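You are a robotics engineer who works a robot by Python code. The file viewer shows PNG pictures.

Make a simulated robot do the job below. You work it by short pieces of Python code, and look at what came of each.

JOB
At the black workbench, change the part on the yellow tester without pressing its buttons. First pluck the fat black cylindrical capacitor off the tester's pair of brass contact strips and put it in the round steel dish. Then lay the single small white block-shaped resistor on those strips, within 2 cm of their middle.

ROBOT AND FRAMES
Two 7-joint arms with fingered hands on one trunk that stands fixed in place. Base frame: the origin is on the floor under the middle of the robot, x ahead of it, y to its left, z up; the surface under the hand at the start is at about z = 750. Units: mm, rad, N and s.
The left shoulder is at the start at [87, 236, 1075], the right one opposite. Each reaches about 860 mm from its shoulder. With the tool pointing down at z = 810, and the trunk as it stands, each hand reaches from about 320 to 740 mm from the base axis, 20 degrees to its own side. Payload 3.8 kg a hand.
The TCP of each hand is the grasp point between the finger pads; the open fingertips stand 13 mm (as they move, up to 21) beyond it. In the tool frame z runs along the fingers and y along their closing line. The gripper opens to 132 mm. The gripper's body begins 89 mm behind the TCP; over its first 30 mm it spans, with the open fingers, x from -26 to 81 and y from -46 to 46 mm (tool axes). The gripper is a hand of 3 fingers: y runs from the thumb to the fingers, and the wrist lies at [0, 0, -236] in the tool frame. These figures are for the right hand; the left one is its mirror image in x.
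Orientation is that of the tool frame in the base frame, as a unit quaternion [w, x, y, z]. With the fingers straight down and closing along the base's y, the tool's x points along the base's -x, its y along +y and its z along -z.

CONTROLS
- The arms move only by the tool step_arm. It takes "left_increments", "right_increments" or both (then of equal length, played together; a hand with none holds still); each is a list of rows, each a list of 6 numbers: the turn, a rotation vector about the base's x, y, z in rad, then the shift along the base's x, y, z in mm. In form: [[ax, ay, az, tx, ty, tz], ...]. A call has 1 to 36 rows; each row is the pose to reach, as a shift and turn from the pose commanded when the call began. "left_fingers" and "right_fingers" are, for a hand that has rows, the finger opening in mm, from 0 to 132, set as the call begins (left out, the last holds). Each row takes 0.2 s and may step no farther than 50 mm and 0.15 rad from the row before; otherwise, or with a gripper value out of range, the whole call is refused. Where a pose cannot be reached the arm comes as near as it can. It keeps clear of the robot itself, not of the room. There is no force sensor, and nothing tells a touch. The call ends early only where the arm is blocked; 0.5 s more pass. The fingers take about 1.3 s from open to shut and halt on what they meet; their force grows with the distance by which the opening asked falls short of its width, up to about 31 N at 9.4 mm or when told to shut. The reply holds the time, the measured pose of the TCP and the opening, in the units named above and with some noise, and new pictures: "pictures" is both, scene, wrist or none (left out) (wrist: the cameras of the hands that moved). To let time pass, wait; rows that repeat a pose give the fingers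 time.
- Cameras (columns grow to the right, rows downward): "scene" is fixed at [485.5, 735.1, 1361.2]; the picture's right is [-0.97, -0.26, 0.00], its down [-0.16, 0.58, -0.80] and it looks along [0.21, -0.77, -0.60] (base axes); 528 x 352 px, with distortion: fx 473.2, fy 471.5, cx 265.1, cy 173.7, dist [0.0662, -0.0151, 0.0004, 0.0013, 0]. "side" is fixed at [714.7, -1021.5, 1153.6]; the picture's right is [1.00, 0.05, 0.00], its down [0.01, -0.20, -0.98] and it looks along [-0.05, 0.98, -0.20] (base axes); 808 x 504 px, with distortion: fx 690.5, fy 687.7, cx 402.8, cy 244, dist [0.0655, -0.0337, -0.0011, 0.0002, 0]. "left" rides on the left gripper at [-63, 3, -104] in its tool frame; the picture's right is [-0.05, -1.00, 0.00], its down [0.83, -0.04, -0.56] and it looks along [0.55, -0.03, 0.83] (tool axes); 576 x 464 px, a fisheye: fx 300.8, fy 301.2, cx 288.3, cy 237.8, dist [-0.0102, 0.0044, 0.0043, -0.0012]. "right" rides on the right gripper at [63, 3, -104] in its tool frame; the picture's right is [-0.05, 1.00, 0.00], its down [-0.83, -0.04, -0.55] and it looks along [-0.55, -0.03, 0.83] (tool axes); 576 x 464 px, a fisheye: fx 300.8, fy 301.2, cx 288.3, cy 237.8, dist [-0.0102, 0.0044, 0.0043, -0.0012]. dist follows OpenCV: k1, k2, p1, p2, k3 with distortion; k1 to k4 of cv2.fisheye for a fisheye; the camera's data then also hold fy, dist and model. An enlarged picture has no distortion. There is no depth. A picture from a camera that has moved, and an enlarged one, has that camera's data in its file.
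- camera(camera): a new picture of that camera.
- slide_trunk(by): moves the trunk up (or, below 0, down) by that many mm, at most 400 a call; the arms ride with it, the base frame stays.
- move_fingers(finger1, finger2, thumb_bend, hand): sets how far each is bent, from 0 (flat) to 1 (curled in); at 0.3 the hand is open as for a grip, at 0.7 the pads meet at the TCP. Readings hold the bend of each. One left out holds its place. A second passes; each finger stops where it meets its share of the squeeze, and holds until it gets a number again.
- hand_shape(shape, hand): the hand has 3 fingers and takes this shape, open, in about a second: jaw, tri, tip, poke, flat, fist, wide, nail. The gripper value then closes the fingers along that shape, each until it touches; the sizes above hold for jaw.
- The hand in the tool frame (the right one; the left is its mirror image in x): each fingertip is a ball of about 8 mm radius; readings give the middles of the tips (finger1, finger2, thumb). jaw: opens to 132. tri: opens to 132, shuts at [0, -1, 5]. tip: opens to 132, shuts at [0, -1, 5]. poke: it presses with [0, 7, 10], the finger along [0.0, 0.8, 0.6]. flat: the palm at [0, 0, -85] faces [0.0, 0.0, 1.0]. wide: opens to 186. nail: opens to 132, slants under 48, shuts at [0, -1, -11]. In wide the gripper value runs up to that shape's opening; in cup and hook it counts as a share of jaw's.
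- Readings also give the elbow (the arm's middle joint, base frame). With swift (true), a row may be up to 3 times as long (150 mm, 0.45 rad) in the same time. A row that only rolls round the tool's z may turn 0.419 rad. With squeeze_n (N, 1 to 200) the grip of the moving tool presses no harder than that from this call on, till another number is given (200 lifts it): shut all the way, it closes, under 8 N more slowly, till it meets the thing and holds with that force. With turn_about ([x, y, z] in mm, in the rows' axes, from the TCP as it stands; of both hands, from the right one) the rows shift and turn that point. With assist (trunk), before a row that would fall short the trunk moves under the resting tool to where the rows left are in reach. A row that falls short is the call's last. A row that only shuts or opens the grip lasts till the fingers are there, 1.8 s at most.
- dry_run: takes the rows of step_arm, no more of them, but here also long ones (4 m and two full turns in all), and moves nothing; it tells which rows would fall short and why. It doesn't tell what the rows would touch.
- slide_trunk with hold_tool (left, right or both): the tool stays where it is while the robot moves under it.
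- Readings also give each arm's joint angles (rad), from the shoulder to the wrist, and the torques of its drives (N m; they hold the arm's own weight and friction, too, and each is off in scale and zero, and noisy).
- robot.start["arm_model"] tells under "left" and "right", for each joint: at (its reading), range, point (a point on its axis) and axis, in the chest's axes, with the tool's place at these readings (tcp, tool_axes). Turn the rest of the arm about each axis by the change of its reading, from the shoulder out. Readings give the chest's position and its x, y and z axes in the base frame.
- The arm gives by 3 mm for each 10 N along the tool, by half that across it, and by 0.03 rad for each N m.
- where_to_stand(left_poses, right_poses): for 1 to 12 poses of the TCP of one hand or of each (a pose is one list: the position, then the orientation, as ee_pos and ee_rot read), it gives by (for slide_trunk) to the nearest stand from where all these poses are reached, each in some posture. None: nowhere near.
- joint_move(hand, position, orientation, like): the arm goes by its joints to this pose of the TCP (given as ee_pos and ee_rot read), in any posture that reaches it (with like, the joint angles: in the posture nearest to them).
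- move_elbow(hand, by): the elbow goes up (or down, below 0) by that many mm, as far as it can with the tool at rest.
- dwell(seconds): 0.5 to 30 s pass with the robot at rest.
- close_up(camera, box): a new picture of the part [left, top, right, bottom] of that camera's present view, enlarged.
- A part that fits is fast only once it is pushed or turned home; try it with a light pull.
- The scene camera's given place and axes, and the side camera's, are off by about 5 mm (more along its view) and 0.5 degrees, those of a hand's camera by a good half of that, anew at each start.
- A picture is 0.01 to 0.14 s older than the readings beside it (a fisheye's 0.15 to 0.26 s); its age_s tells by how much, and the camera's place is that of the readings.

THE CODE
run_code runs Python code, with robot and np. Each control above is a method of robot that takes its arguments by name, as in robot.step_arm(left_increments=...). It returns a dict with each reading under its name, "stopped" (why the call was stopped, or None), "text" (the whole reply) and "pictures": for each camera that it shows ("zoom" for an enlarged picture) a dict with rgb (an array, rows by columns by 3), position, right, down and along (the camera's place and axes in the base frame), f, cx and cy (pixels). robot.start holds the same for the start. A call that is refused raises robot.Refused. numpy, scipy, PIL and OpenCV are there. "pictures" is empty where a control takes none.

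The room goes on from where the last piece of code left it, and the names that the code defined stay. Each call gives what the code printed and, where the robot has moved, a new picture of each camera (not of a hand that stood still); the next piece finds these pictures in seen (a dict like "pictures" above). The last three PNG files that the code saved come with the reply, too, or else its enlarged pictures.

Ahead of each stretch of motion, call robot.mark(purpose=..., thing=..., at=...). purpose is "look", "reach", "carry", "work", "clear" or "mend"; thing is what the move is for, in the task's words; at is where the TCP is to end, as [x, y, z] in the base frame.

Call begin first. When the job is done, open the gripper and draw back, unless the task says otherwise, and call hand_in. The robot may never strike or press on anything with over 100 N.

Request:
begin()

```text
The code runs in /workdir/runs/start0.
t: 0.0
left_ee_pos: [410.5, 299.6, 1015.8]
left_ee_rot: [0.001, -0.001, 1.0, 0.0]
left_gripper_width: 131.8
left_shape: jaw
left_bend: [0.3, 0.3, 0.3]
left_fingertips: [[-11.4, 74.0, 5.1], [11.5, 74.1, 4.9], [-0.5, -75.1, 3.9]]
left_joint angles: [1.679, 1.574, -0.639, 2.049, -1.189, 1.927, -0.569]
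left_joint torques: [7.96, 6.8, 4.76, -2.19, -0.14, -0.07, 0.0]
left_elbow: [239.0, 516.3, 1137.8]
right_ee_pos: [567.4, -162.5, 993.9]
right_ee_rot: [0.0, 0.0, 1.0, 0.0]
right_gripper_width: 131.6
right_shape: jaw
right_bend: [0.3, 0.3, 0.3]
right_fingertips: [[12.1, 74.6, 4.8], [-11.8, 73.3, 5.5], [0.1, -74.4, 4.0]]
right_joint angles: [1.962, 0.955, -0.934, 1.436, -1.529, 1.946, 2.515]
right_joint torques: [11.69, 4.35, 8.92, 1.08, -0.07, -0.18, 0.32]
right_elbow: [378.9, -369.4, 1118.4]
trunk travel left (down, up): [-375.0, 107.0]
chest position: [40.4, 0.5, 1073.9]
chest axes: [[0.8929, 0.0, -0.4503], [0.0, 1.0, 0.0], [0.4503, 0.0, 0.8929]]
at 0 s; pictures: scene, right, left, side
```

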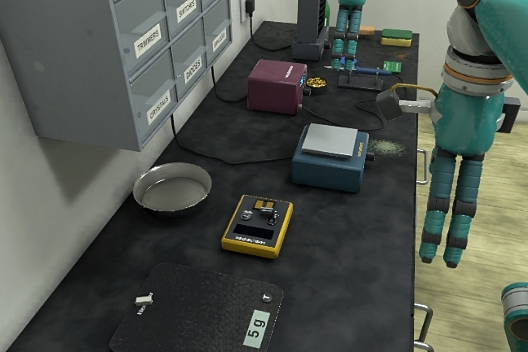

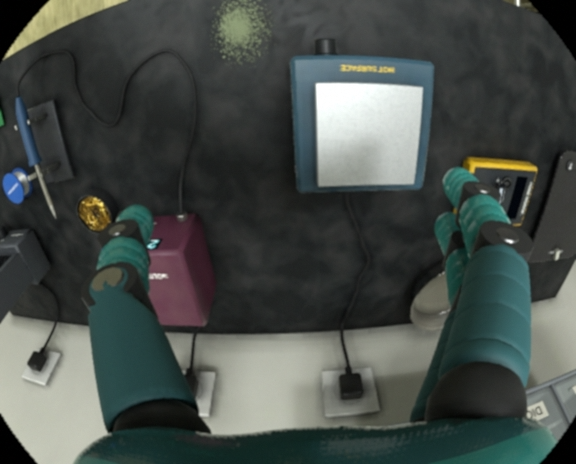

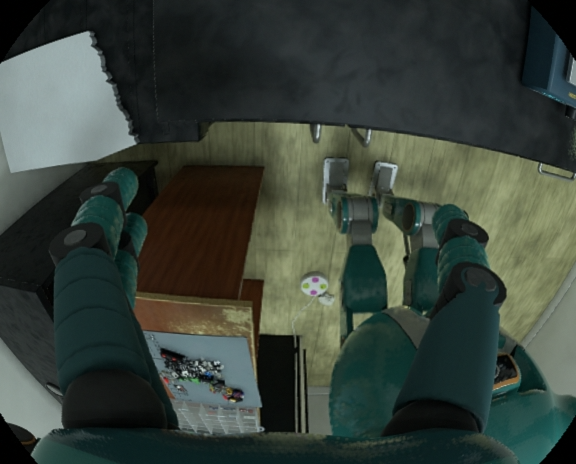

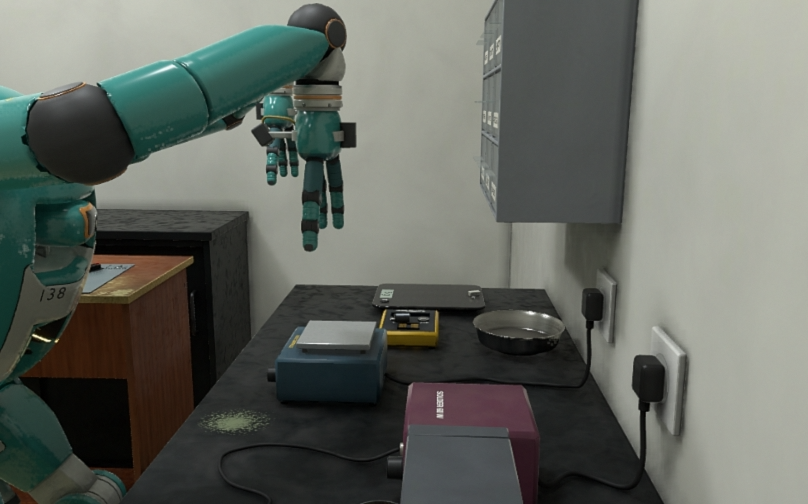

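```python
from PIL import Image
import cv2
print(robot.start.keys())
for k,v in robot.start['pictures'].items():
    print(k,{a:(b if a!='rgb' else b.shape) for a,b in v.items()})
z1=robot.close_up(camera='scene',box=[210,180,310,270])
z2=robot.close_up(camera='scene',box=[100,260,290,352])
z3=robot.close_up(camera='side',box=[360,275,500,355])
print({a:(b if a!='rgb' else b.shape) for a,b in z1['pictures']['zoom'].items()})
print(z1['text'])
```

```text
dict_keys(['stopped', 'text', 't', 'left_ee_pos', 'left_ee_rot', 'left_gripper_width', 'left_shape', 'left_bend', 'left_fingertips', 'left_joint angles', 'left_joint torques', 'left_elbow', 'right_ee_pos', 'right_ee_rot', 'right_gripper_width', 'right_shape', 'right_bend', 'right_fingertips', 'right_joint angles', 'right_joint torques', 'right_elbow', 'trunk travel left (down, up)', 'chest position', 'chest axes', 'pictures', 'arm_model'])
scene {'position': array([ 485.5,  735.1, 1361.2]), 'right': array([-0.966 , -0.2586,  0.    ]), 'down': array([-0.1562,  0.5835, -0.7969]), 'along': array([ 0.2061, -0.7698, -0.6041]), 'f': 473.2, 'cx': 265.1, 'cy': 173.7, 'fy': 471.5, 'dist': array([ 0.0662, -0.0151,  0.0004,  0.0013,  0.    ]), 'model': 'radial', 'age_s': 0.063, 'rgb': (352, 528, 3)}
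right {'position': array([ 503.2, -158.8, 1097.7]), 'right': array([5.180e-02, 9.987e-01, 8.000e-04]), 'down': array([ 0.831 , -0.0436,  0.5546]), 'along': array([ 0.5538, -0.028 , -0.8321]), 'f': 300.8, 'cx': 288.3, 'cy': 237.8, 'fy': 301.2, 'dist': array([-0.0102,  0.0044,  0.0043, -0.0012]), 'model': 'fisheye', 'age_s': 0.244, 'rgb': (464, 576, 3)}
left {'position': array([ 472.2,  301.6, 1119.2]), 'right': array([ 5.360e-02, -9.986e-01, -9.000e-04]), 'down': array([-0.8302, -0.0451,  0.5557]), 'along': array([-0.5549, -0.029 , -0.8314]), 'f': 300.8, 'cx': 288.3, 'cy': 237.8, 'fy': 301.2, 'dist': array([-0.0102,  0.0044,  0.0043, -0.0012]), 'model': 'fisheye', 'age_s': 0.227, 'rgb': (464, 576, 3)}
side {'position': array([  714.7, -1021.5,  1153.6]), 'right': array([0.9985, 0.0547, 0.    ]), 'down': array([ 0.0108, -0.1968, -0.9804]), 'along': array([-0.0536,  0.9789, -0.1971]), 'f': 690.5, 'cx': 402.8, 'cy': 244.0, 'fy': 687.7, 'dist': array([ 0.0655, -0.0337, -0.0011,  0.0002,  0.    ]), 'model': 'radial', 'age_s': 0.059, 'rgb': (504, 808, 3)}
{'position': array([ 485.5,  735.1, 1361.2]), 'right': array([-0.966 , -0.2586,  0.    ]), 'down': array([-0.1562,  0.5835, -0.7969]), 'along': array([ 0.2061, -0.7698, -0.6041]), 'f': 1861.0, 'cx': 283.9, 'cy': -25.0, 'age_s': 0.063, 'rgb': (354, 528, 3)}
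3.93 times; it has an f, cx and cy of its own
at 0 s; pictures: 002_zoom.png, 003_zoom.png, 004_zoom.png
```

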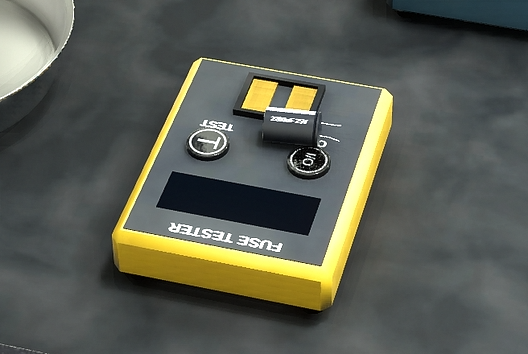

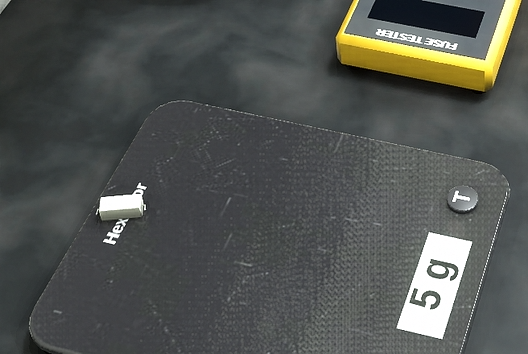

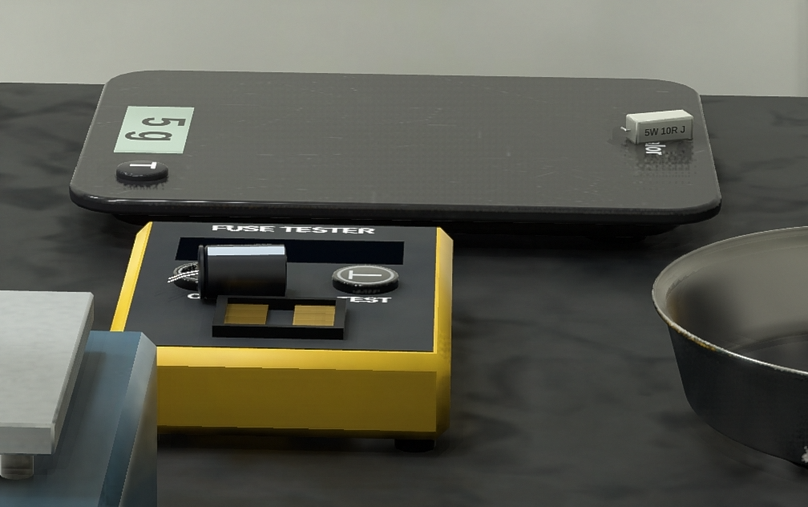

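```python
def unit(v): v=np.array(v,float); return v/np.linalg.norm(v)
def ray(c,u,v):
    if 'dist' in c and c.get('model') in('radial','fisheye'):
        K=np.array([[c['f'],0,c['cx']],[0,c.get('fy',c['f']),c['cy']],[0,0,1]])
        p=np.array([[[u,v]]],float)
        q=cv2.undistortPoints(p,K,np.array(c['dist'])) if c['model']=='radial' else cv2.fisheye.undistortPoints(p,K,np.array(c['dist']))
        x,y=q[0,0]
    else:
        x=(u-c['cx'])/c['f']; y=(v-c['cy'])/c.get('fy',c['f'])
    return np.array(c['position'],float),unit(x*np.array(c['right'])+y*np.array(c['down'])+np.array(c['along']))
def proj(c,P):
    d=np.array(P,float)-c['position']; X=np.array([d@c['right'],d@c['down'],d@c['along']])
    K=np.array([[c['f'],0,c['cx']],[0,c.get('fy',c['f']),c['cy']],[0,0,1]])
    if c.get('model')=='radial':
        return cv2.projectPoints(X[None],np.zeros(3),np.zeros(3),K,np.array(c['dist']))[0].ravel()
    if c.get('model')=='fisheye':
        return cv2.fisheye.projectPoints(X[None,None],np.zeros(3),np.zeros(3),K,np.array(c['dist']))[0].ravel()
    return (K@(X/X[2]))[:2]
def tri(*obs):
    A=np.zeros((3,3));b=np.zeros(3);rs=[ray(*o) for o in obs]
    for o,d in rs:
        M=np.eye(3)-np.outer(d,d);A+=M;b+=M@o
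    P=np.linalg.solve(A,b)
    return P.round(1),[round(float(np.linalg.norm(np.cross(P-o,d))),1) for o,d in rs]
def onz(c,u,v,z):
    o,d=ray(c,u,v); return (o+d*(z-o[2])/d[2]).round(1)
def zoom(cam,box): return robot.close_up(camera=cam,box=box)['pictures']['zoom']
def save(c,name,s=1,crop=None):
    im=Image.fromarray(c['rgb'])
    if crop: im=im.crop(crop)
    im=im.resize((int(im.width*s),int(im.height*s)),Image.LANCZOS); im.save(name)
S0=robot.start['pictures']
A=zoom('scene',[220,185,308,244])
B=zoom('side',[360,280,494,364])
C=zoom('right',[450,145,546,225])
save(A,'a.png',2);save(B,'b.png',1.5);save(C,'c.png',2)
print(A['rgb'].shape,B['rgb'].shape,C['rgb'].shape)
```

```text
(354, 528, 3) (507, 808, 3) (576, 576, 3)
at 0 s; pictures: a.png, b.png, c.png
```

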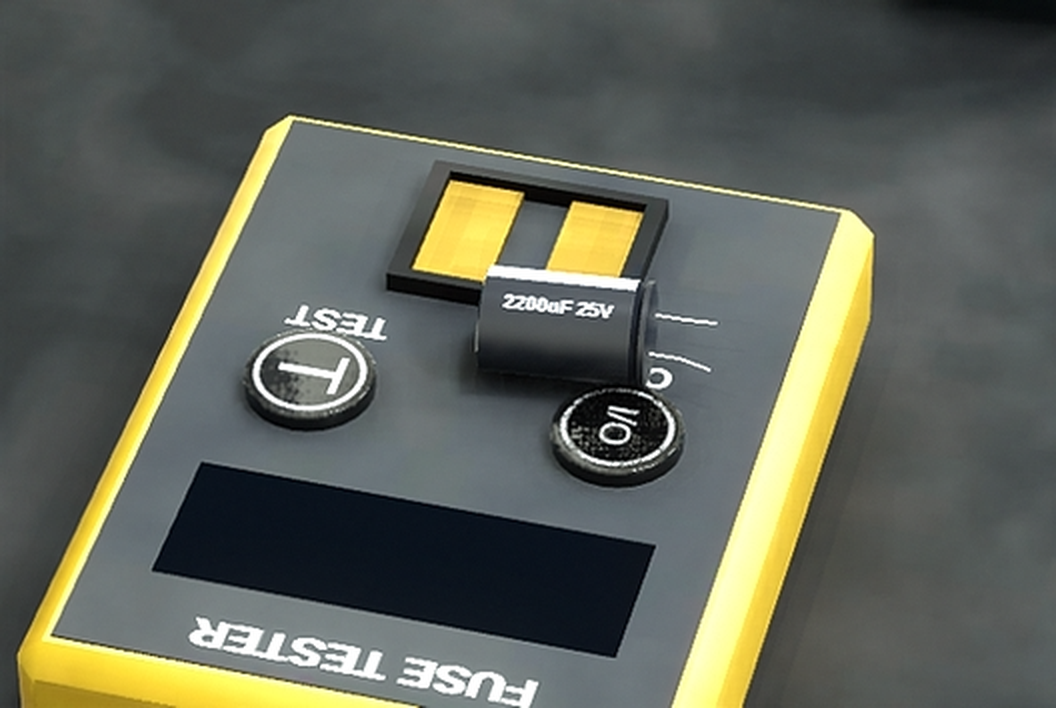

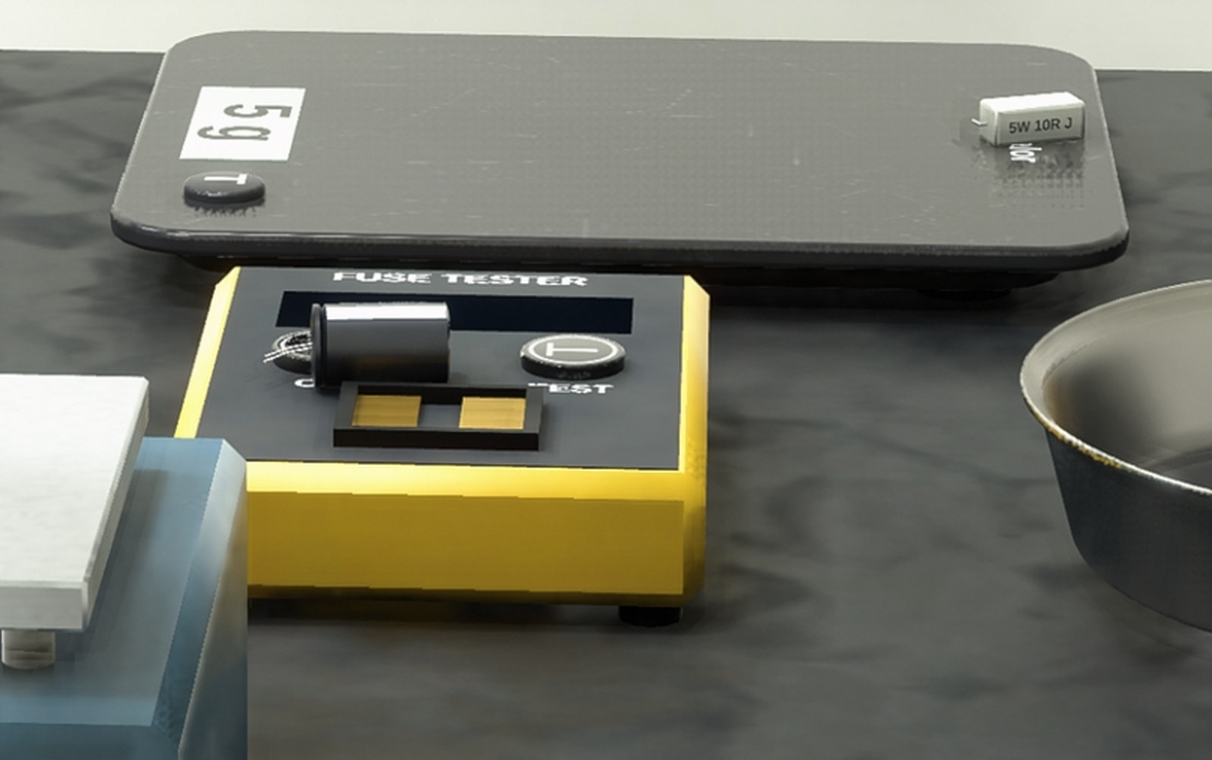

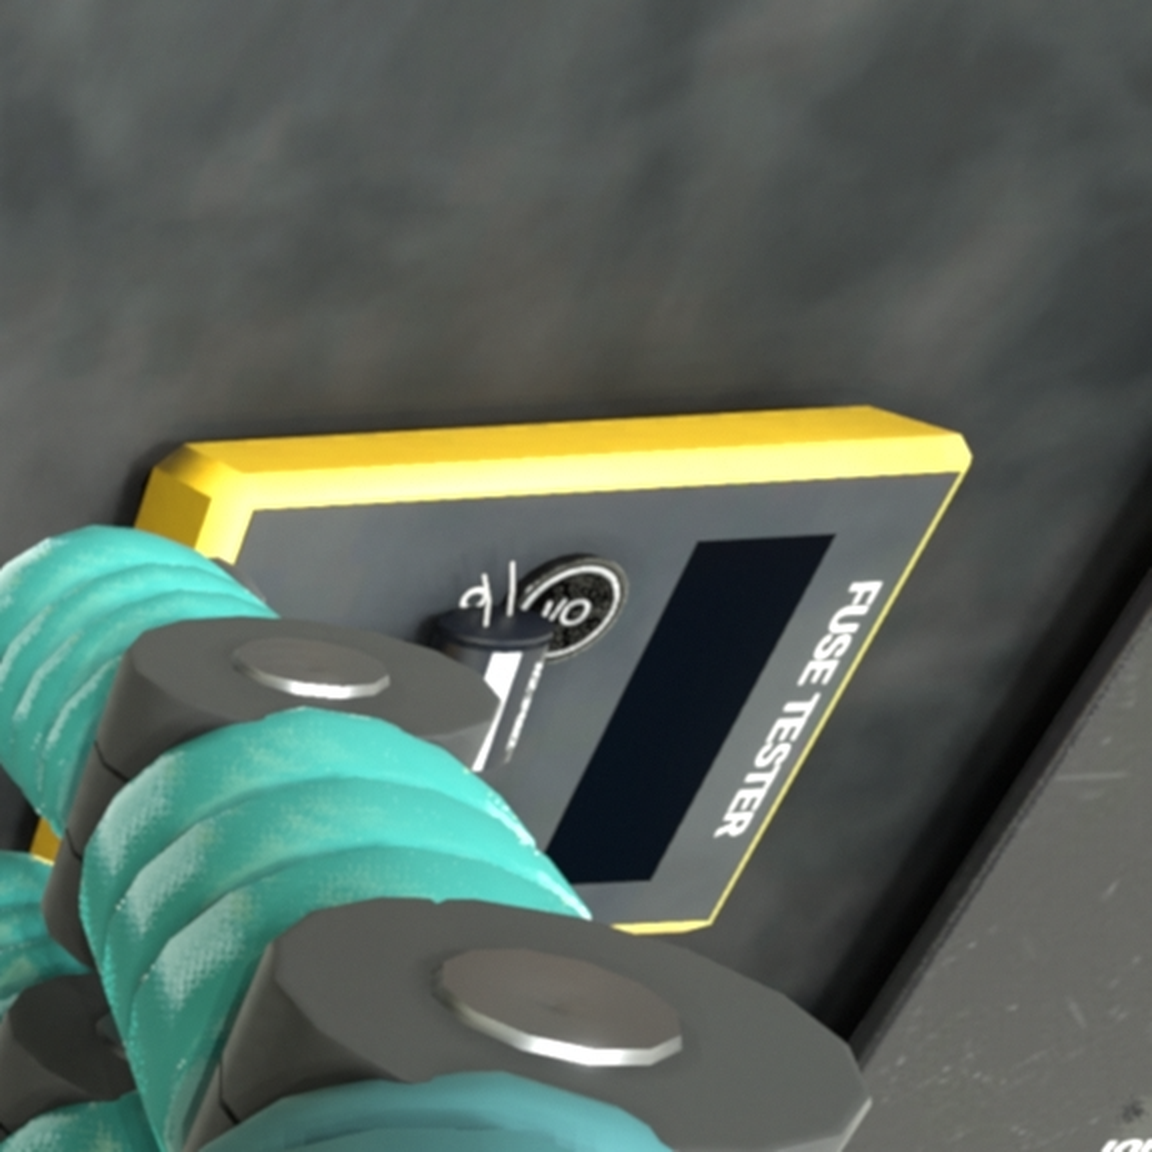

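```python
def O(c,u,v,s): return (c,(u+.5)/s-.5,(v+.5)/s-.5)
a=lambda u,v:O(A,u,v,2); b=lambda u,v:O(B,u,v,1.5); c_=lambda u,v:O(C,u,v,2)
pts={
'face -x -y':[a(840,211),c_(252,511)],
'face +x -y':[a(293,119),b(679,470)],
'face +x +y':[a(51,636),b(684,276),c_(708,921)],
'face -x +y':[b(240,267),c_(959,473)],
'disp +x +y':[a(152,570),b(633,298),c_(651,879)],
'disp -x +y':[a(616,658),b(283,291),c_(835,534)],
'disp -x -y':[a(656,546),b(276,326),c_(697,542)],
'disp +x -y':[a(201,462),b(631,333)],
'test':[a(310,372),b(573,350)],
'io':[a(618,428),c_(565,607)],
'frame +x -y':[a(436,161),b(539,434)],
'frame -x -y':[a(668,199),b(334,429)],
'frame +x +y':[a(387,274),b(543,388)],
'strip +x -y':[a(449,180),b(523,430)],
}
for k,o in pts.items(): print(k,tri(*o))
D=zoom('scene',[105,272,193,331]); save(D,'d.png',2)
E=zoom('scene',[125,155,221,225]); save(E,'e.png',2)
F=zoom('side',[450,280,584,364]); save(F,'f.png',1.5)
```

```text
face -x -y (array([616.8,  70.7, 781.9]), [1.9, 1.9])
face +x -y (array([706. ,  73.7, 783.7]), [2.4, 2.4])
face +x +y (array([706.4, 191.2, 783.2]), [2.9, 3.2, 1.8])
face -x +y (array([617.6, 184.3, 787.6]), [1.3, 1.3])
disp +x +y (array([696.2, 175.1, 783.4]), [2.7, 3.2, 1.7])
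disp -x +y (array([626.8, 174.9, 783.6]), [2.9, 2.9, 2.3])
disp -x -y (array([626.9, 151.4, 783.7]), [3.0, 2.9, 2.2])
disp +x -y (array([695.7, 154.1, 784.6]), [2.5, 2.5])
test (array([684.9, 134. , 787.4]), [2.4, 2.4])
io (array([636.9, 130.4, 784.2]), [1.4, 1.4])
frame +x -y (array([679.9,  82.2, 787.5]), [2.4, 2.4])
frame -x -y (array([642.1,  82.4, 787.9]), [2.1, 2.1])
frame +x +y (array([679.8, 109.9, 787.4]), [2.4, 2.4])
strip +x -y (array([676.8,  85.6, 787.1]), [2.4, 2.4])
at 0 s; pictures: d.png, e.png, f.png
```

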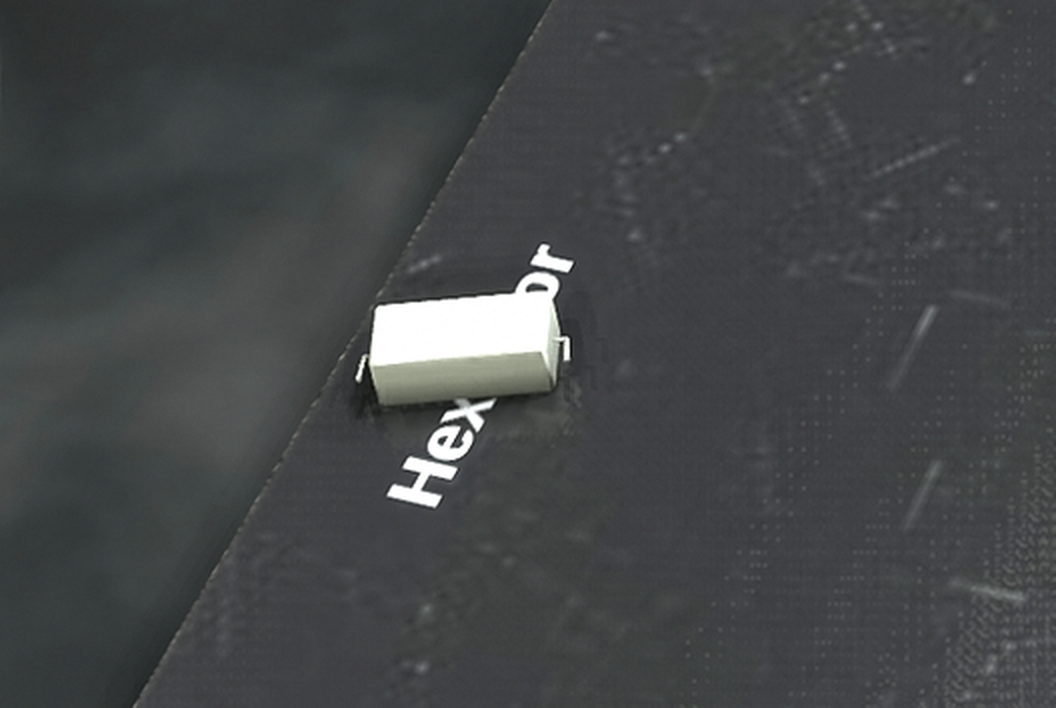

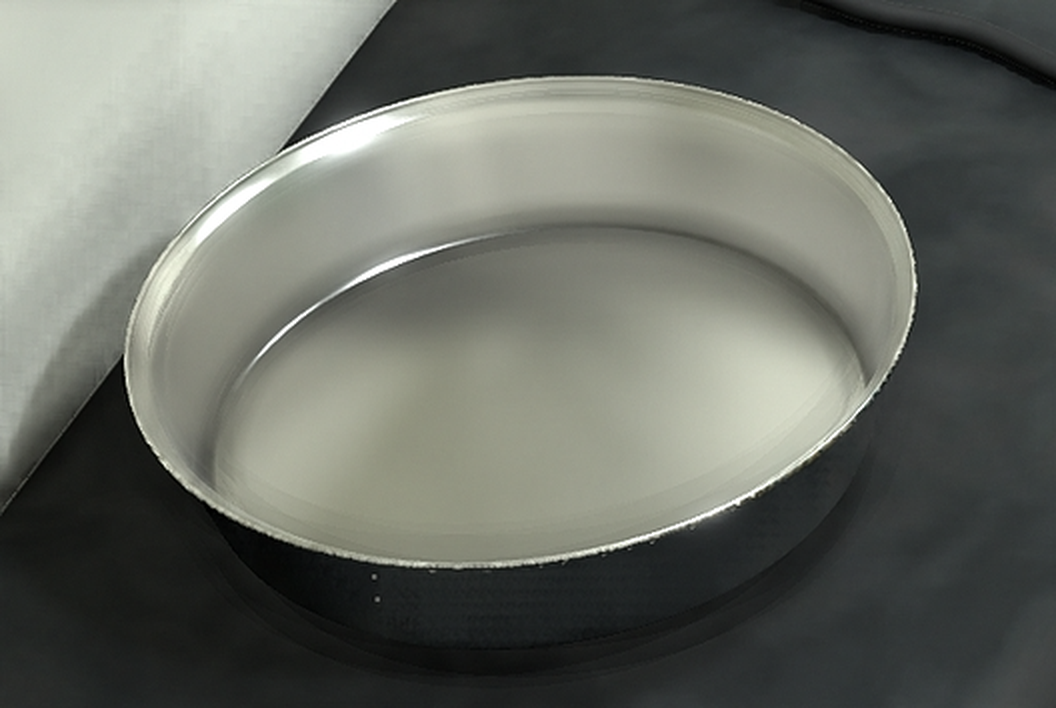

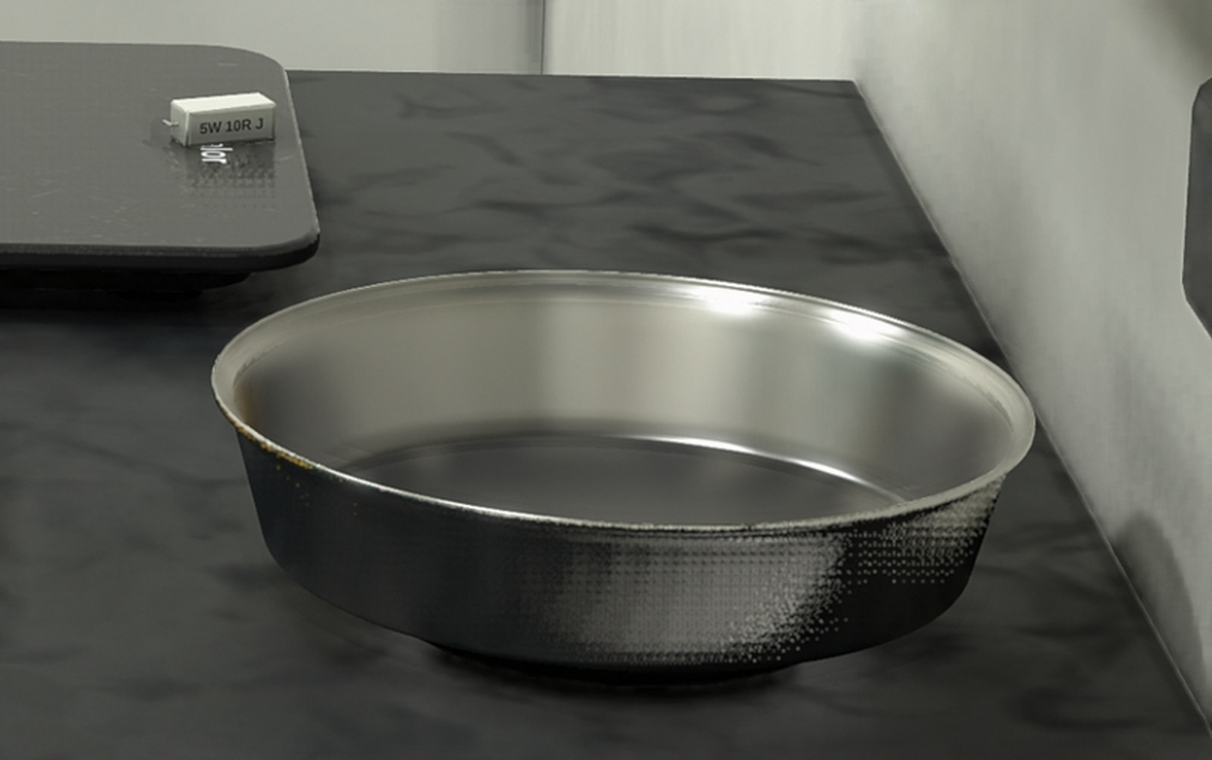

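```python
d_=lambda u,v:O(D,u,v,2); e_=lambda u,v:O(E,u,v,2); f_=lambda u,v:O(F,u,v,1.5)
print('res top corners')
for k,o in {'+x-y':[d_(376,306),f_(275,104)],'-x-y':[d_(551,293),f_(186,113)],'-x+y':[d_(544,350),f_(172,100)],'+x+y':[d_(370,365),f_(259,92)]}.items(): print(k,tri(*o))
from scipy.optimize import least_squares
rimE=[(125,360),(160,262),(270,160),(420,97),(580,75),(740,98),(860,170),(916,280),(880,385),(750,497),(600,552),(470,568),(330,552),(200,496)]
rimF=[(212,378),(260,320),(400,280),(560,270),(750,285),(900,322),(1000,370),(1034,425),(990,480),(850,521),(700,529),(500,512),(350,478),(250,433)]
def res(p):
    r=[]
    for ff,L in((e_,rimE),(f_,rimF)):
        for u,v in L:
            o,d=ray(*ff(u,v)); P=o+d*(p[2]-o[2])/d[2]; r.append(np.hypot(*(P[:2]-p[:2]))-p[3])
    return r
s=least_squares(res,[850,100,790,70]); print('dish',s.x.round(1),np.round(s.fun,1))
sc,sd=S0['scene'],S0['side']
save(sc,'a.png',2.5);save(sd,'b.png',1.7)
```

```text
res top corners
+x-y (array([794.1, 342.2, 780.7]), [3.2, 3.2])
-x-y (array([773.8, 334.6, 780.4]), [3.2, 3.2])
-x+y (array([770.8, 343.2, 781. ]), [3.4, 3.4])
+x+y (array([790.7, 350.8, 781. ]), [3.4, 3.4])
dish [843.5  95.3 795.1  75.2] [-4.5 -5.4 -4.6 -2.8 -0.8  0.7  0.8  2.5  2.2  1.9  1.1  0.3 -1.4 -2.6
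 -3.3 -1.8  0.8  2.2  3.   2.2  2.7  3.2  4.2  4.4  2.2 -1.2 -2.7 -3.1]
at 0 s; pictures: a.png, b.png
```

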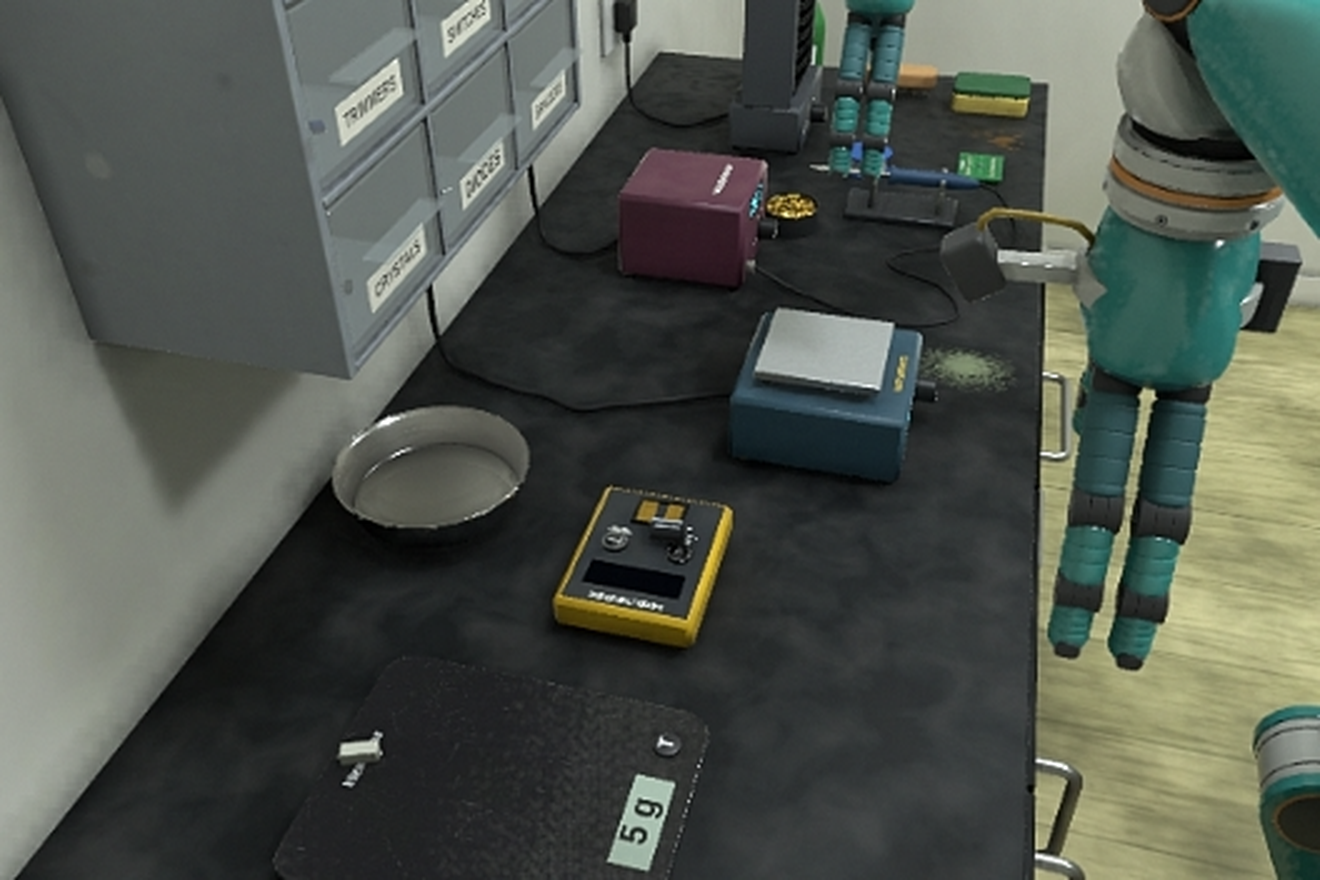

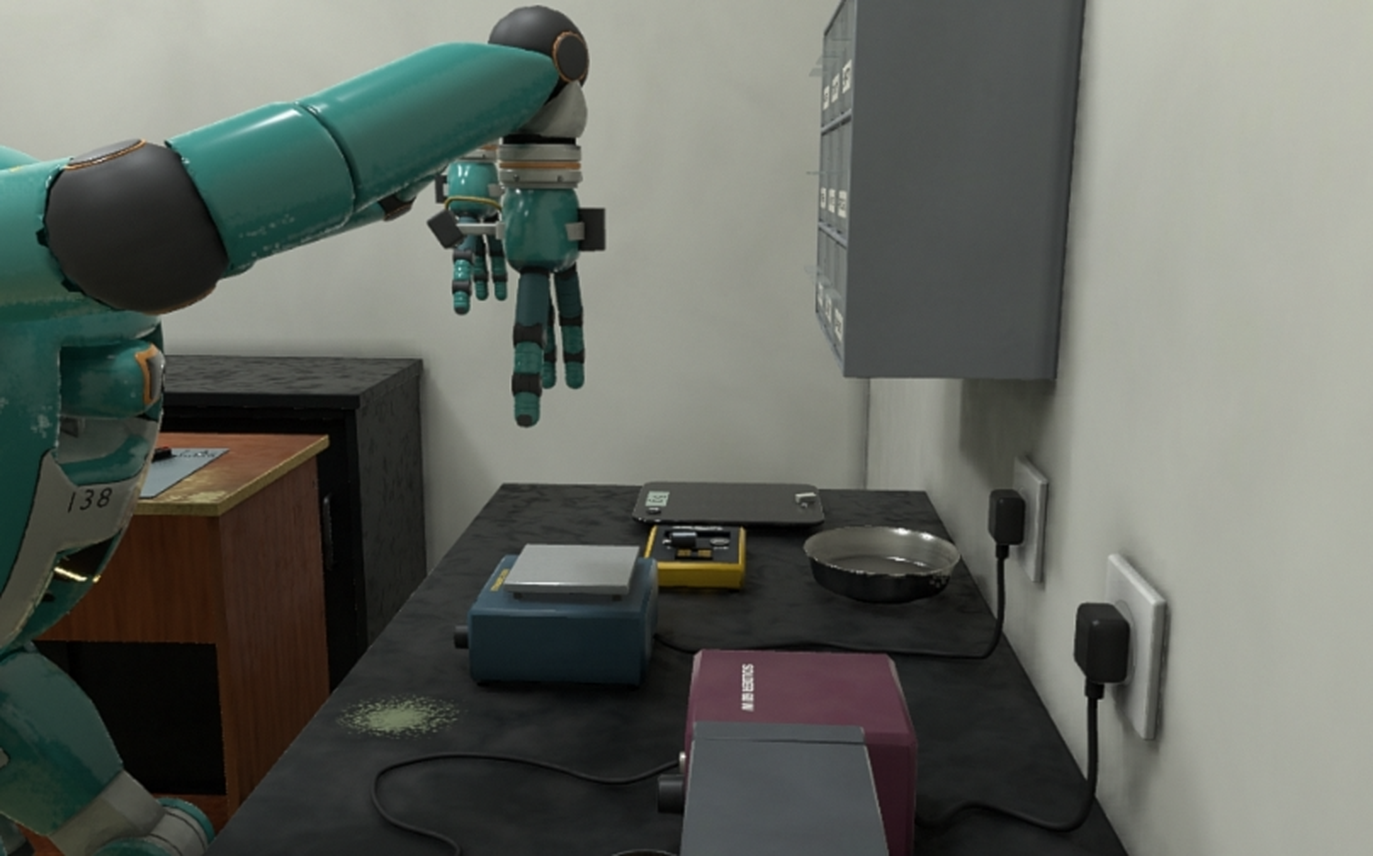

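```python
s_=lambda u,v:O(sc,u,v,2.5); t_=lambda u,v:O(sd,u,v,1.7)
print('cab +y',tri(s_(350,377),t_(815,320)))
print('cab -y',tri(s_(578,105),t_(843,376)))
print('hot +x+y',tri(s_(755,376),t_(639,546)),'-x+y',tri(s_(879,389),t_(524,544)))
print('hot +x-y',tri(s_(778,308),t_(626,588)))
print('bench edge',onz(*s_(1040,200),750),onz(*s_(1033,800),750),'wall',onz(*s_(15,878),750),onz(*s_(660,53),750))
# capacitor
print('cap -x face centre',tri(a(653,334),b(313,346),c_(492,626)))
print('cap +x face centre',tri(a(482,321),b(448,342)))
import json
print(json.dumps(robot.start['arm_model'],default=lambda x:np.round(x,3).tolist()))
```

```text
cab +y (array([ 785.7,  269.2, 1001.4]), [1.3, 1.3])
cab -y (array([ 786.1, -121.8, 1003.8]), [1.5, 1.5])
hot +x+y (array([617.5, -29.3, 834.6]), [2.0, 2.0]) -x+y (array([518.5, -33.9, 836.4]), [0.6, 0.6])
hot +x-y (array([ 618.2, -136.8,  834.1]), [1.0, 1.0])
bench edge [ 393.3 -587.4  750. ] [385.1 251.2 750. ] wall [939.9 450.6 750. ] [ 941.7 -948.1  750. ]
cap -x face centre (array([636.8, 115. , 791.5]), [3.3, 2.6, 2.3])
cap +x face centre (array([661.3, 122. , 792.5]), [2.3, 2.3])
{"left": {"at": [1.67883, 1.57516, -0.63949, 2.04884, -1.18944, 1.92702, -0.56828], "range": [[-1.15192, 2.96706], [-0.40143, 2.56563], [-2.56563, 2.56563], [0.03491, 2.51327], [-2.86234, 2.86234], [-2.00713, 2.00713], [-3.00197, 3.00197]], "point": [[20.0, 173.9, 0.0], [40.3, 236.2, 21.6], [68.3, 323.7, 51.8], [147.9, 515.4, 145.2], [190.0, 458.3, 215.2], [249.5, 298.6, 324.4], [274.3, 298.6, 275.3]], "axis": [[0.0, -0.9553, -0.2955], [-0.1079, -0.2938, 0.9498], [-0.2897, -0.9046, -0.3127], [0.8275, -0.0725, -0.5568], [-0.2938, 0.7891, -0.5394], [0.7521, 0.5392, 0.379], [-0.4504, 0.0006, 0.8928]], "slides": [false, false, false, false, false, false, false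], "tcp": [355.9, 298.5, 113.4], "tool_axes": [[-0.8928, -0.0011, -0.4504], [-0.0007, 1.0, -0.001], [0.4504, -0.0006, -0.8928]]}, "right": {"at": [1.9621, 0.95435, -0.93445, 1.43606, -1.52926, 1.94552, 2.51432], "range": [[-1.15192, 2.96706], [-0.40143, 2.56563], [-2.56563, 2.56563], [0.03491, 2.51327], [-2.86234, 2.86234], [-2.00713, 2.00713], [-3.00197, 3.00197]], "point": [[20.0, -173.9, 0.0], [38.9, -234.6, 26.9], [109.8, -282.2, 72.3], [282.0, -368.8, 193.3], [333.3, -314.7, 259.6], [398.6, -162.2, 375.5], [423.4, -162.2, 326.5]], "axis": [[0.0, -0.9553, 0.2955], [0.3814, -0.2732, -0.8831], [0.7335, -0.4921, 0.469], [-0.6411, -0.2715, 0.7178], [0.3224, 0.7535, 0.573], [-0.7225, 0.587, -0.3653], [0.4512, -0.0001, -0.8924]], "slides": [false, false, false, false, false, false, false], "tcp": [505.2, -162.3, 164.6], "tool_axes": [[-0.8924, 0.0, -0.4512], [0.0, 1.0, -0.0001], [0.4512, -0.0001, -0.8924]]}}
at 0 s; pictures: none, as the robot has not moved
```

```python
from scipy.spatial.transform import Rotation as R
def Rq(q): return R.from_quat([q[1],q[2],q[3],q[0]])
def qR(r): x,y,z,w=r.as_quat(); return [float(w),float(x),float(y),float(z)]
R0=Rq([0,0,1,0])
def ori(yaw,tilt): return R.from_euler('z',yaw,degrees=True)*R.from_euler('y',-tilt,degrees=True)*R0
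print(ori(0,30).as_matrix().round(2))
def pose(p,yaw,tilt): return [float(x) for x in p]+qR(ori(yaw,tilt))
for name,p,yaw in(('cap',(655,120,800),16),('dish',(825,95,772),0),('dish',(825,95,772),-15),('res',(782,343,775),20),('strips',(661,96,792),0)):
    for tilt in(0,10,20,30,40):
        r=robot.where_to_stand(left_poses=[pose(p,yaw,tilt)])
        print(name,yaw,tilt,r['text'][:200].replace('\n',' | '))
```

```text
[[-0.87  0.    0.5 ]
 [ 0.    1.    0.  ]
 [-0.5   0.   -0.87]]
cap 16 0 by: -100.0
cap 16 10 by: -100.0
cap 16 20 by: -100.0
cap 16 30 by: 0.0
cap 16 40 by: 0.0
dish 0 0 by: None
dish 0 10 by: None
dish 0 20 by: None
dish 0 30 by: None
dish 0 40 by: -200.0
dish -15 0 by: None
dish -15 10 by: None
dish -15 20 by: None
dish -15 30 by: None
dish -15 40 by: -200.0
res 20 0 by: None
res 20 10 by: None
res 20 20 by: None
res 20 30 by: -200.0
res 20 40 by: -200.0
strips 0 0 by: -100.0
strips 0 10 by: -100.0
strips 0 20 by: -100.0
strips 0 30 by: 0.0
strips 0 40 by: 0.0
at 0 s; pictures: scene, side
```

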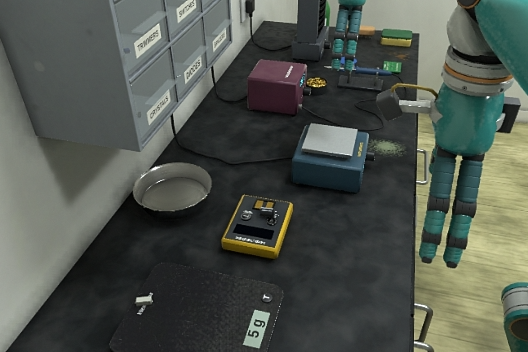

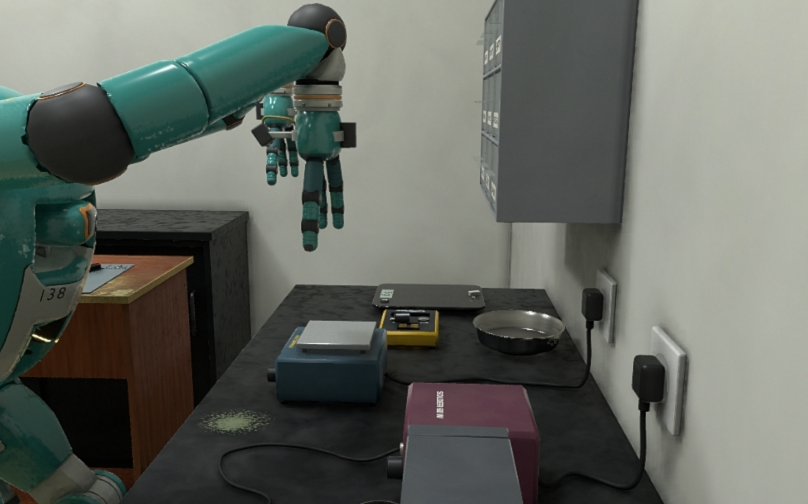

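```python
cur=robot.start
P0=np.array(cur['left_ee_pos']);Q0=Rq(cur['left_ee_rot'])
def row(p,r,P=None,Q=None):
    P=P0 if P is None else P; Q=Q0 if Q is None else Q
    return [float(x) for x in list((r*Q.inv()).as_rotvec())+list(np.array(p)-P)]
for name,p,yaw,tilts in(('cap',(655,120,800),16,(20,25,30,40)),('dish',(820,95,772),-15,(40,45,50,55)),('dish',(820,95,772),0,(45,50,55)),('res',(782,343,775),20,(30,35,40,45,50))):
    for tilt in tilts:
        r=robot.dry_run(left_increments=[row(p,ori(yaw,tilt))])
        print(name,yaw,tilt,r['text'][:400].replace('\n',' | '))
```

```text
cap 16 20 every row is in reach | left fingertips at the last pose, as now bent (base frame): [[647.0, 194.0, 799.0], [625.0, 187.0, 791.0], [676.0, 47.0, 796.0]]
cap 16 25 every row is in reach | left fingertips at the last pose, as now bent (base frame): [[647.0, 194.0, 800.0], [626.0, 188.0, 790.0], [677.0, 47.0, 796.0]]
cap 16 30 every row is in reach | left fingertips at the last pose, as now bent (base frame): [[647.0, 194.0, 801.0], [627.0, 188.0, 789.0], [677.0, 47.0, 796.0]]
cap 16 40 every row is in reach | left fingertips at the last pose, as now bent (base frame): [[646.0, 193.0, 803.0], [628.0, 188.0, 788.0], [678.0, 48.0, 796.0]]
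dish -15 40 every row is in reach | left fingertips at the last pose, as now bent (base frame): [[851.0, 162.0, 775.0], [833.0, 167.0, 760.0], [802.0, 21.0, 768.0]]
dish -15 45 every row is in reach | left fingertips at the last pose, as now bent (base frame): [[850.0, 162.0, 776.0], [834.0, 167.0, 759.0], [803.0, 21.0, 769.0]]
dish -15 50 every row is in reach | left fingertips at the last pose, as now bent (base frame): [[850.0, 162.0, 777.0], [835.0, 166.0, 759.0], [803.0, 21.0, 769.0]]
dish -15 55 every row is in reach | left fingertips at the last pose, as now bent (base frame): [[849.0, 163.0, 778.0], [836.0, 166.0, 759.0], [803.0, 21.0, 769.0]]
dish 0 45 every row is in reach | left fingertips at the last pose, as now bent (base frame): [[832.0, 168.0, 776.0], [815.0, 168.0, 759.0], [822.0, 19.0, 769.0]]
dish 0 50 every row is in reach | left fingertips at the last pose, as now bent (base frame): [[831.0, 168.0, 777.0], [816.0, 168.0, 759.0], [822.0, 19.0, 769.0]]
dish 0 55 every row is in reach | left fingertips at the last pose, as now bent (base frame): [[831.0, 168.0, 778.0], [817.0, 168.0, 759.0], [823.0, 19.0, 769.0]]
res 20 30 every row is in reach | left fingertips at the last pose, as now bent (base frame): [[768.0, 416.0, 776.0], [749.0, 409.0, 764.0], [809.0, 272.0, 771.0]]
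res 20 35 every row is in reach | left fingertips at the last pose, as now bent (base frame): [[768.0, 416.0, 777.0], [750.0, 409.0, 763.0], [809.0, 272.0, 771.0]]
res 20 40 every row is in reach | left fingertips at the last pose, as now bent (base frame): [[768.0, 416.0, 778.0], [751.0, 409.0, 763.0], [809.0, 272.0, 771.0]]
res 20 45 every row is in reach | left fingertips at the last pose, as now bent (base frame): [[768.0, 416.0, 779.0], [752.0, 410.0, 762.0], [810.0, 272.0, 772.0]]
res 20 50 every row is in reach | left fingertips at the last pose, as now bent (base frame): [[767.0, 415.0, 780.0], [753.0, 410.0, 762.0], [810.0, 272.0, 772.0]]
at 0 s; pictures: scene, side
```

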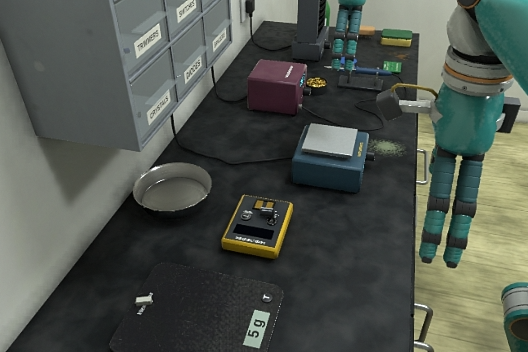

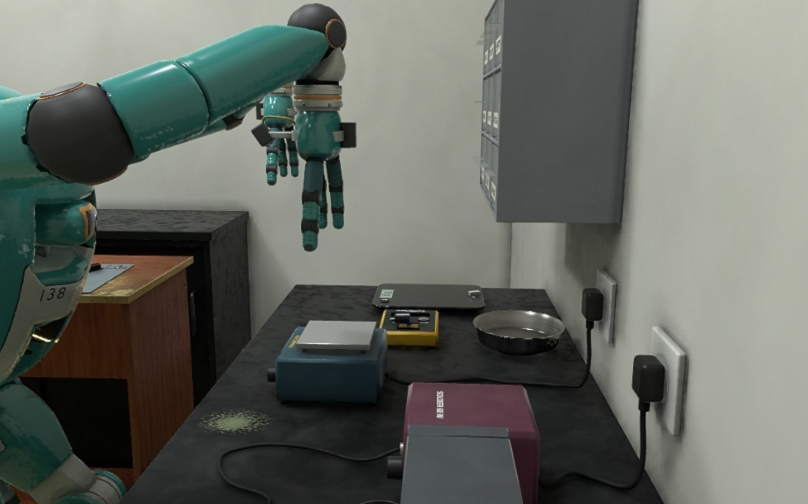

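```python
for name,p,yaw,tilts in(('cap',(650,119,798),16,(0,5,10,15)),('dish',(810,100,772),-12,(20,25,30,35)),('res',(782,343,775),20,(0,10,15,20,25)),('strips',(661,96,794),0,(0,10,15))):
    for tilt in tilts:
        r=robot.dry_run(left_increments=[row(p,ori(yaw,tilt))])
        print(name,yaw,tilt,r['text'].split('left fingertips')[0][:500].replace('\n',' | '))
print(r.keys())
```

```text
cap 16 0 every row is in reach | 
cap 16 5 every row is in reach | 
cap 16 10 every row is in reach | 
cap 16 15 every row is in reach | 
dish -12 20 left hand would fall short: row 1 (row 1: the arm is stretched; short by 49.0 mm and 0.035 rad; the last pose is in reach with the trunk moved by -200.0 mm; with assist the robot looks for a place from which the rows are in reach) | 
dish -12 25 left hand would fall short: row 1 (row 1: the arm is stretched; short by 25.0 mm and 0.017 rad; the last pose is in reach with the trunk moved by -100.0 mm; with assist the robot looks for a place from which the rows are in reach) | 
dish -12 30 every row is in reach | 
dish -12 35 every row is in reach | 
res 20 0 left hand would fall short: row 1 (row 1: the arm is stretched; short by 94.0 mm and 0.07 rad; no clear posture reaches the last pose from here; with assist the robot looks for a place from which the rows are in reach) | 
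res 20 10 left hand would fall short: row 1 (row 1: the arm is stretched; short by 54.0 mm and 0.035 rad; no clear posture reaches the last pose from here; it does with the tool turned by [0.175, -0.489, 0.0] rad about the base axes; with assist the robot looks for a place from which the rows are in reach) | 
res 20 15 left hand would fall short: row 1 (row 1: the arm is stretched; short by 32.0 mm and 0.035 rad; the last pose is in reach with the trunk moved by -100.0 mm; with assist the robot looks for a place from which the rows are in reach) | 
res 20 20 left hand would fall short: row 1 (row 1: the arm is stretched; short by 10.0 mm and 0.017 rad; the last pose is in reach with the trunk moved by -50.0 mm; with assist the robot looks for a place from which the rows are in reach) | 
res 20 25 every row is in reach | 
strips 0 0 every row is in reach | 
strips 0 10 every row is in reach | 
strips 0 15 every row is in reach | 
dict_keys(['stopped', 'text', 'every row is in reach', 'left fingertips at the last pose, as now bent (base frame)', 'pictures'])
at 0 s; pictures: scene, side
```

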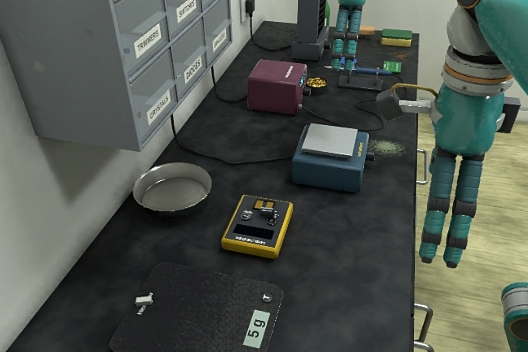

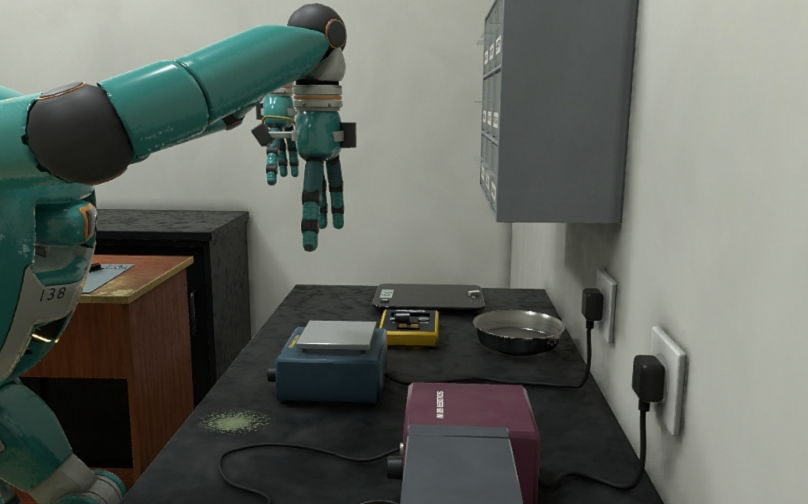

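```python
import re
for tilt in(11,12,13,14,16,17,18,19,21,22,23):
    r=robot.dry_run(left_increments=[row((782,343,772),ori(20,tilt))])
    print(tilt,r['text'].split('left fingertips')[0][40:230].replace('\n',' | '))
G=zoom('side',[255,190,375,265]);H=zoom('scene',[400,215,490,275])
save(G,'a.png',1.3);save(H,'b.png',2)
```

```text
11 : the arm is stretched; short by 51.0 mm and 0.052 rad; no clear posture reaches the last pose from here; it does with the tool turned by [0.175, -0.489, 0.0] rad about the base axes; with a
12 : the arm is stretched; short by 47.0 mm and 0.035 rad; the last pose is in reach with the trunk moved by -200.0 mm; with assist the robot looks for a place from which the rows are in reach)
13 : the arm is stretched; short by 42.0 mm and 0.035 rad; the last pose is in reach with the trunk moved by -200.0 mm; with assist the robot looks for a place from which the rows are in reach)
14 : the arm is stretched; short by 37.0 mm and 0.035 rad; the last pose is in reach with the trunk moved by -150.0 mm; with assist the robot looks for a place from which the rows are in reach)
16 : the arm is stretched; short by 29.0 mm and 0.035 rad; the last pose is in reach with the trunk moved by -100.0 mm; with assist the robot looks for a place from which the rows are in reach)
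17 : the arm is stretched; short by 23.0 mm and 0.017 rad; the last pose is in reach with the trunk moved by -100.0 mm; with assist the robot looks for a place from which the rows are in reach)
18 : the arm is stretched; short by 19.0 mm and 0.017 rad; the last pose is in reach with the trunk moved by -50.0 mm; with assist the robot looks for a place from which the rows are in reach) | 
19 : the arm is stretched; short by 14.0 mm and 0.017 rad; the last pose is in reach with the trunk moved by -50.0 mm; with assist the robot looks for a place from which the rows are in reach) | 
21 : the arm is stretched; short by 5.0 mm and 0.0 rad; the last pose is in reach with the trunk moved by -50.0 mm; with assist the robot looks for a place from which the rows are in reach) | 
22 
23
at 0 s; pictures: scene, side, a.png, b.png
```

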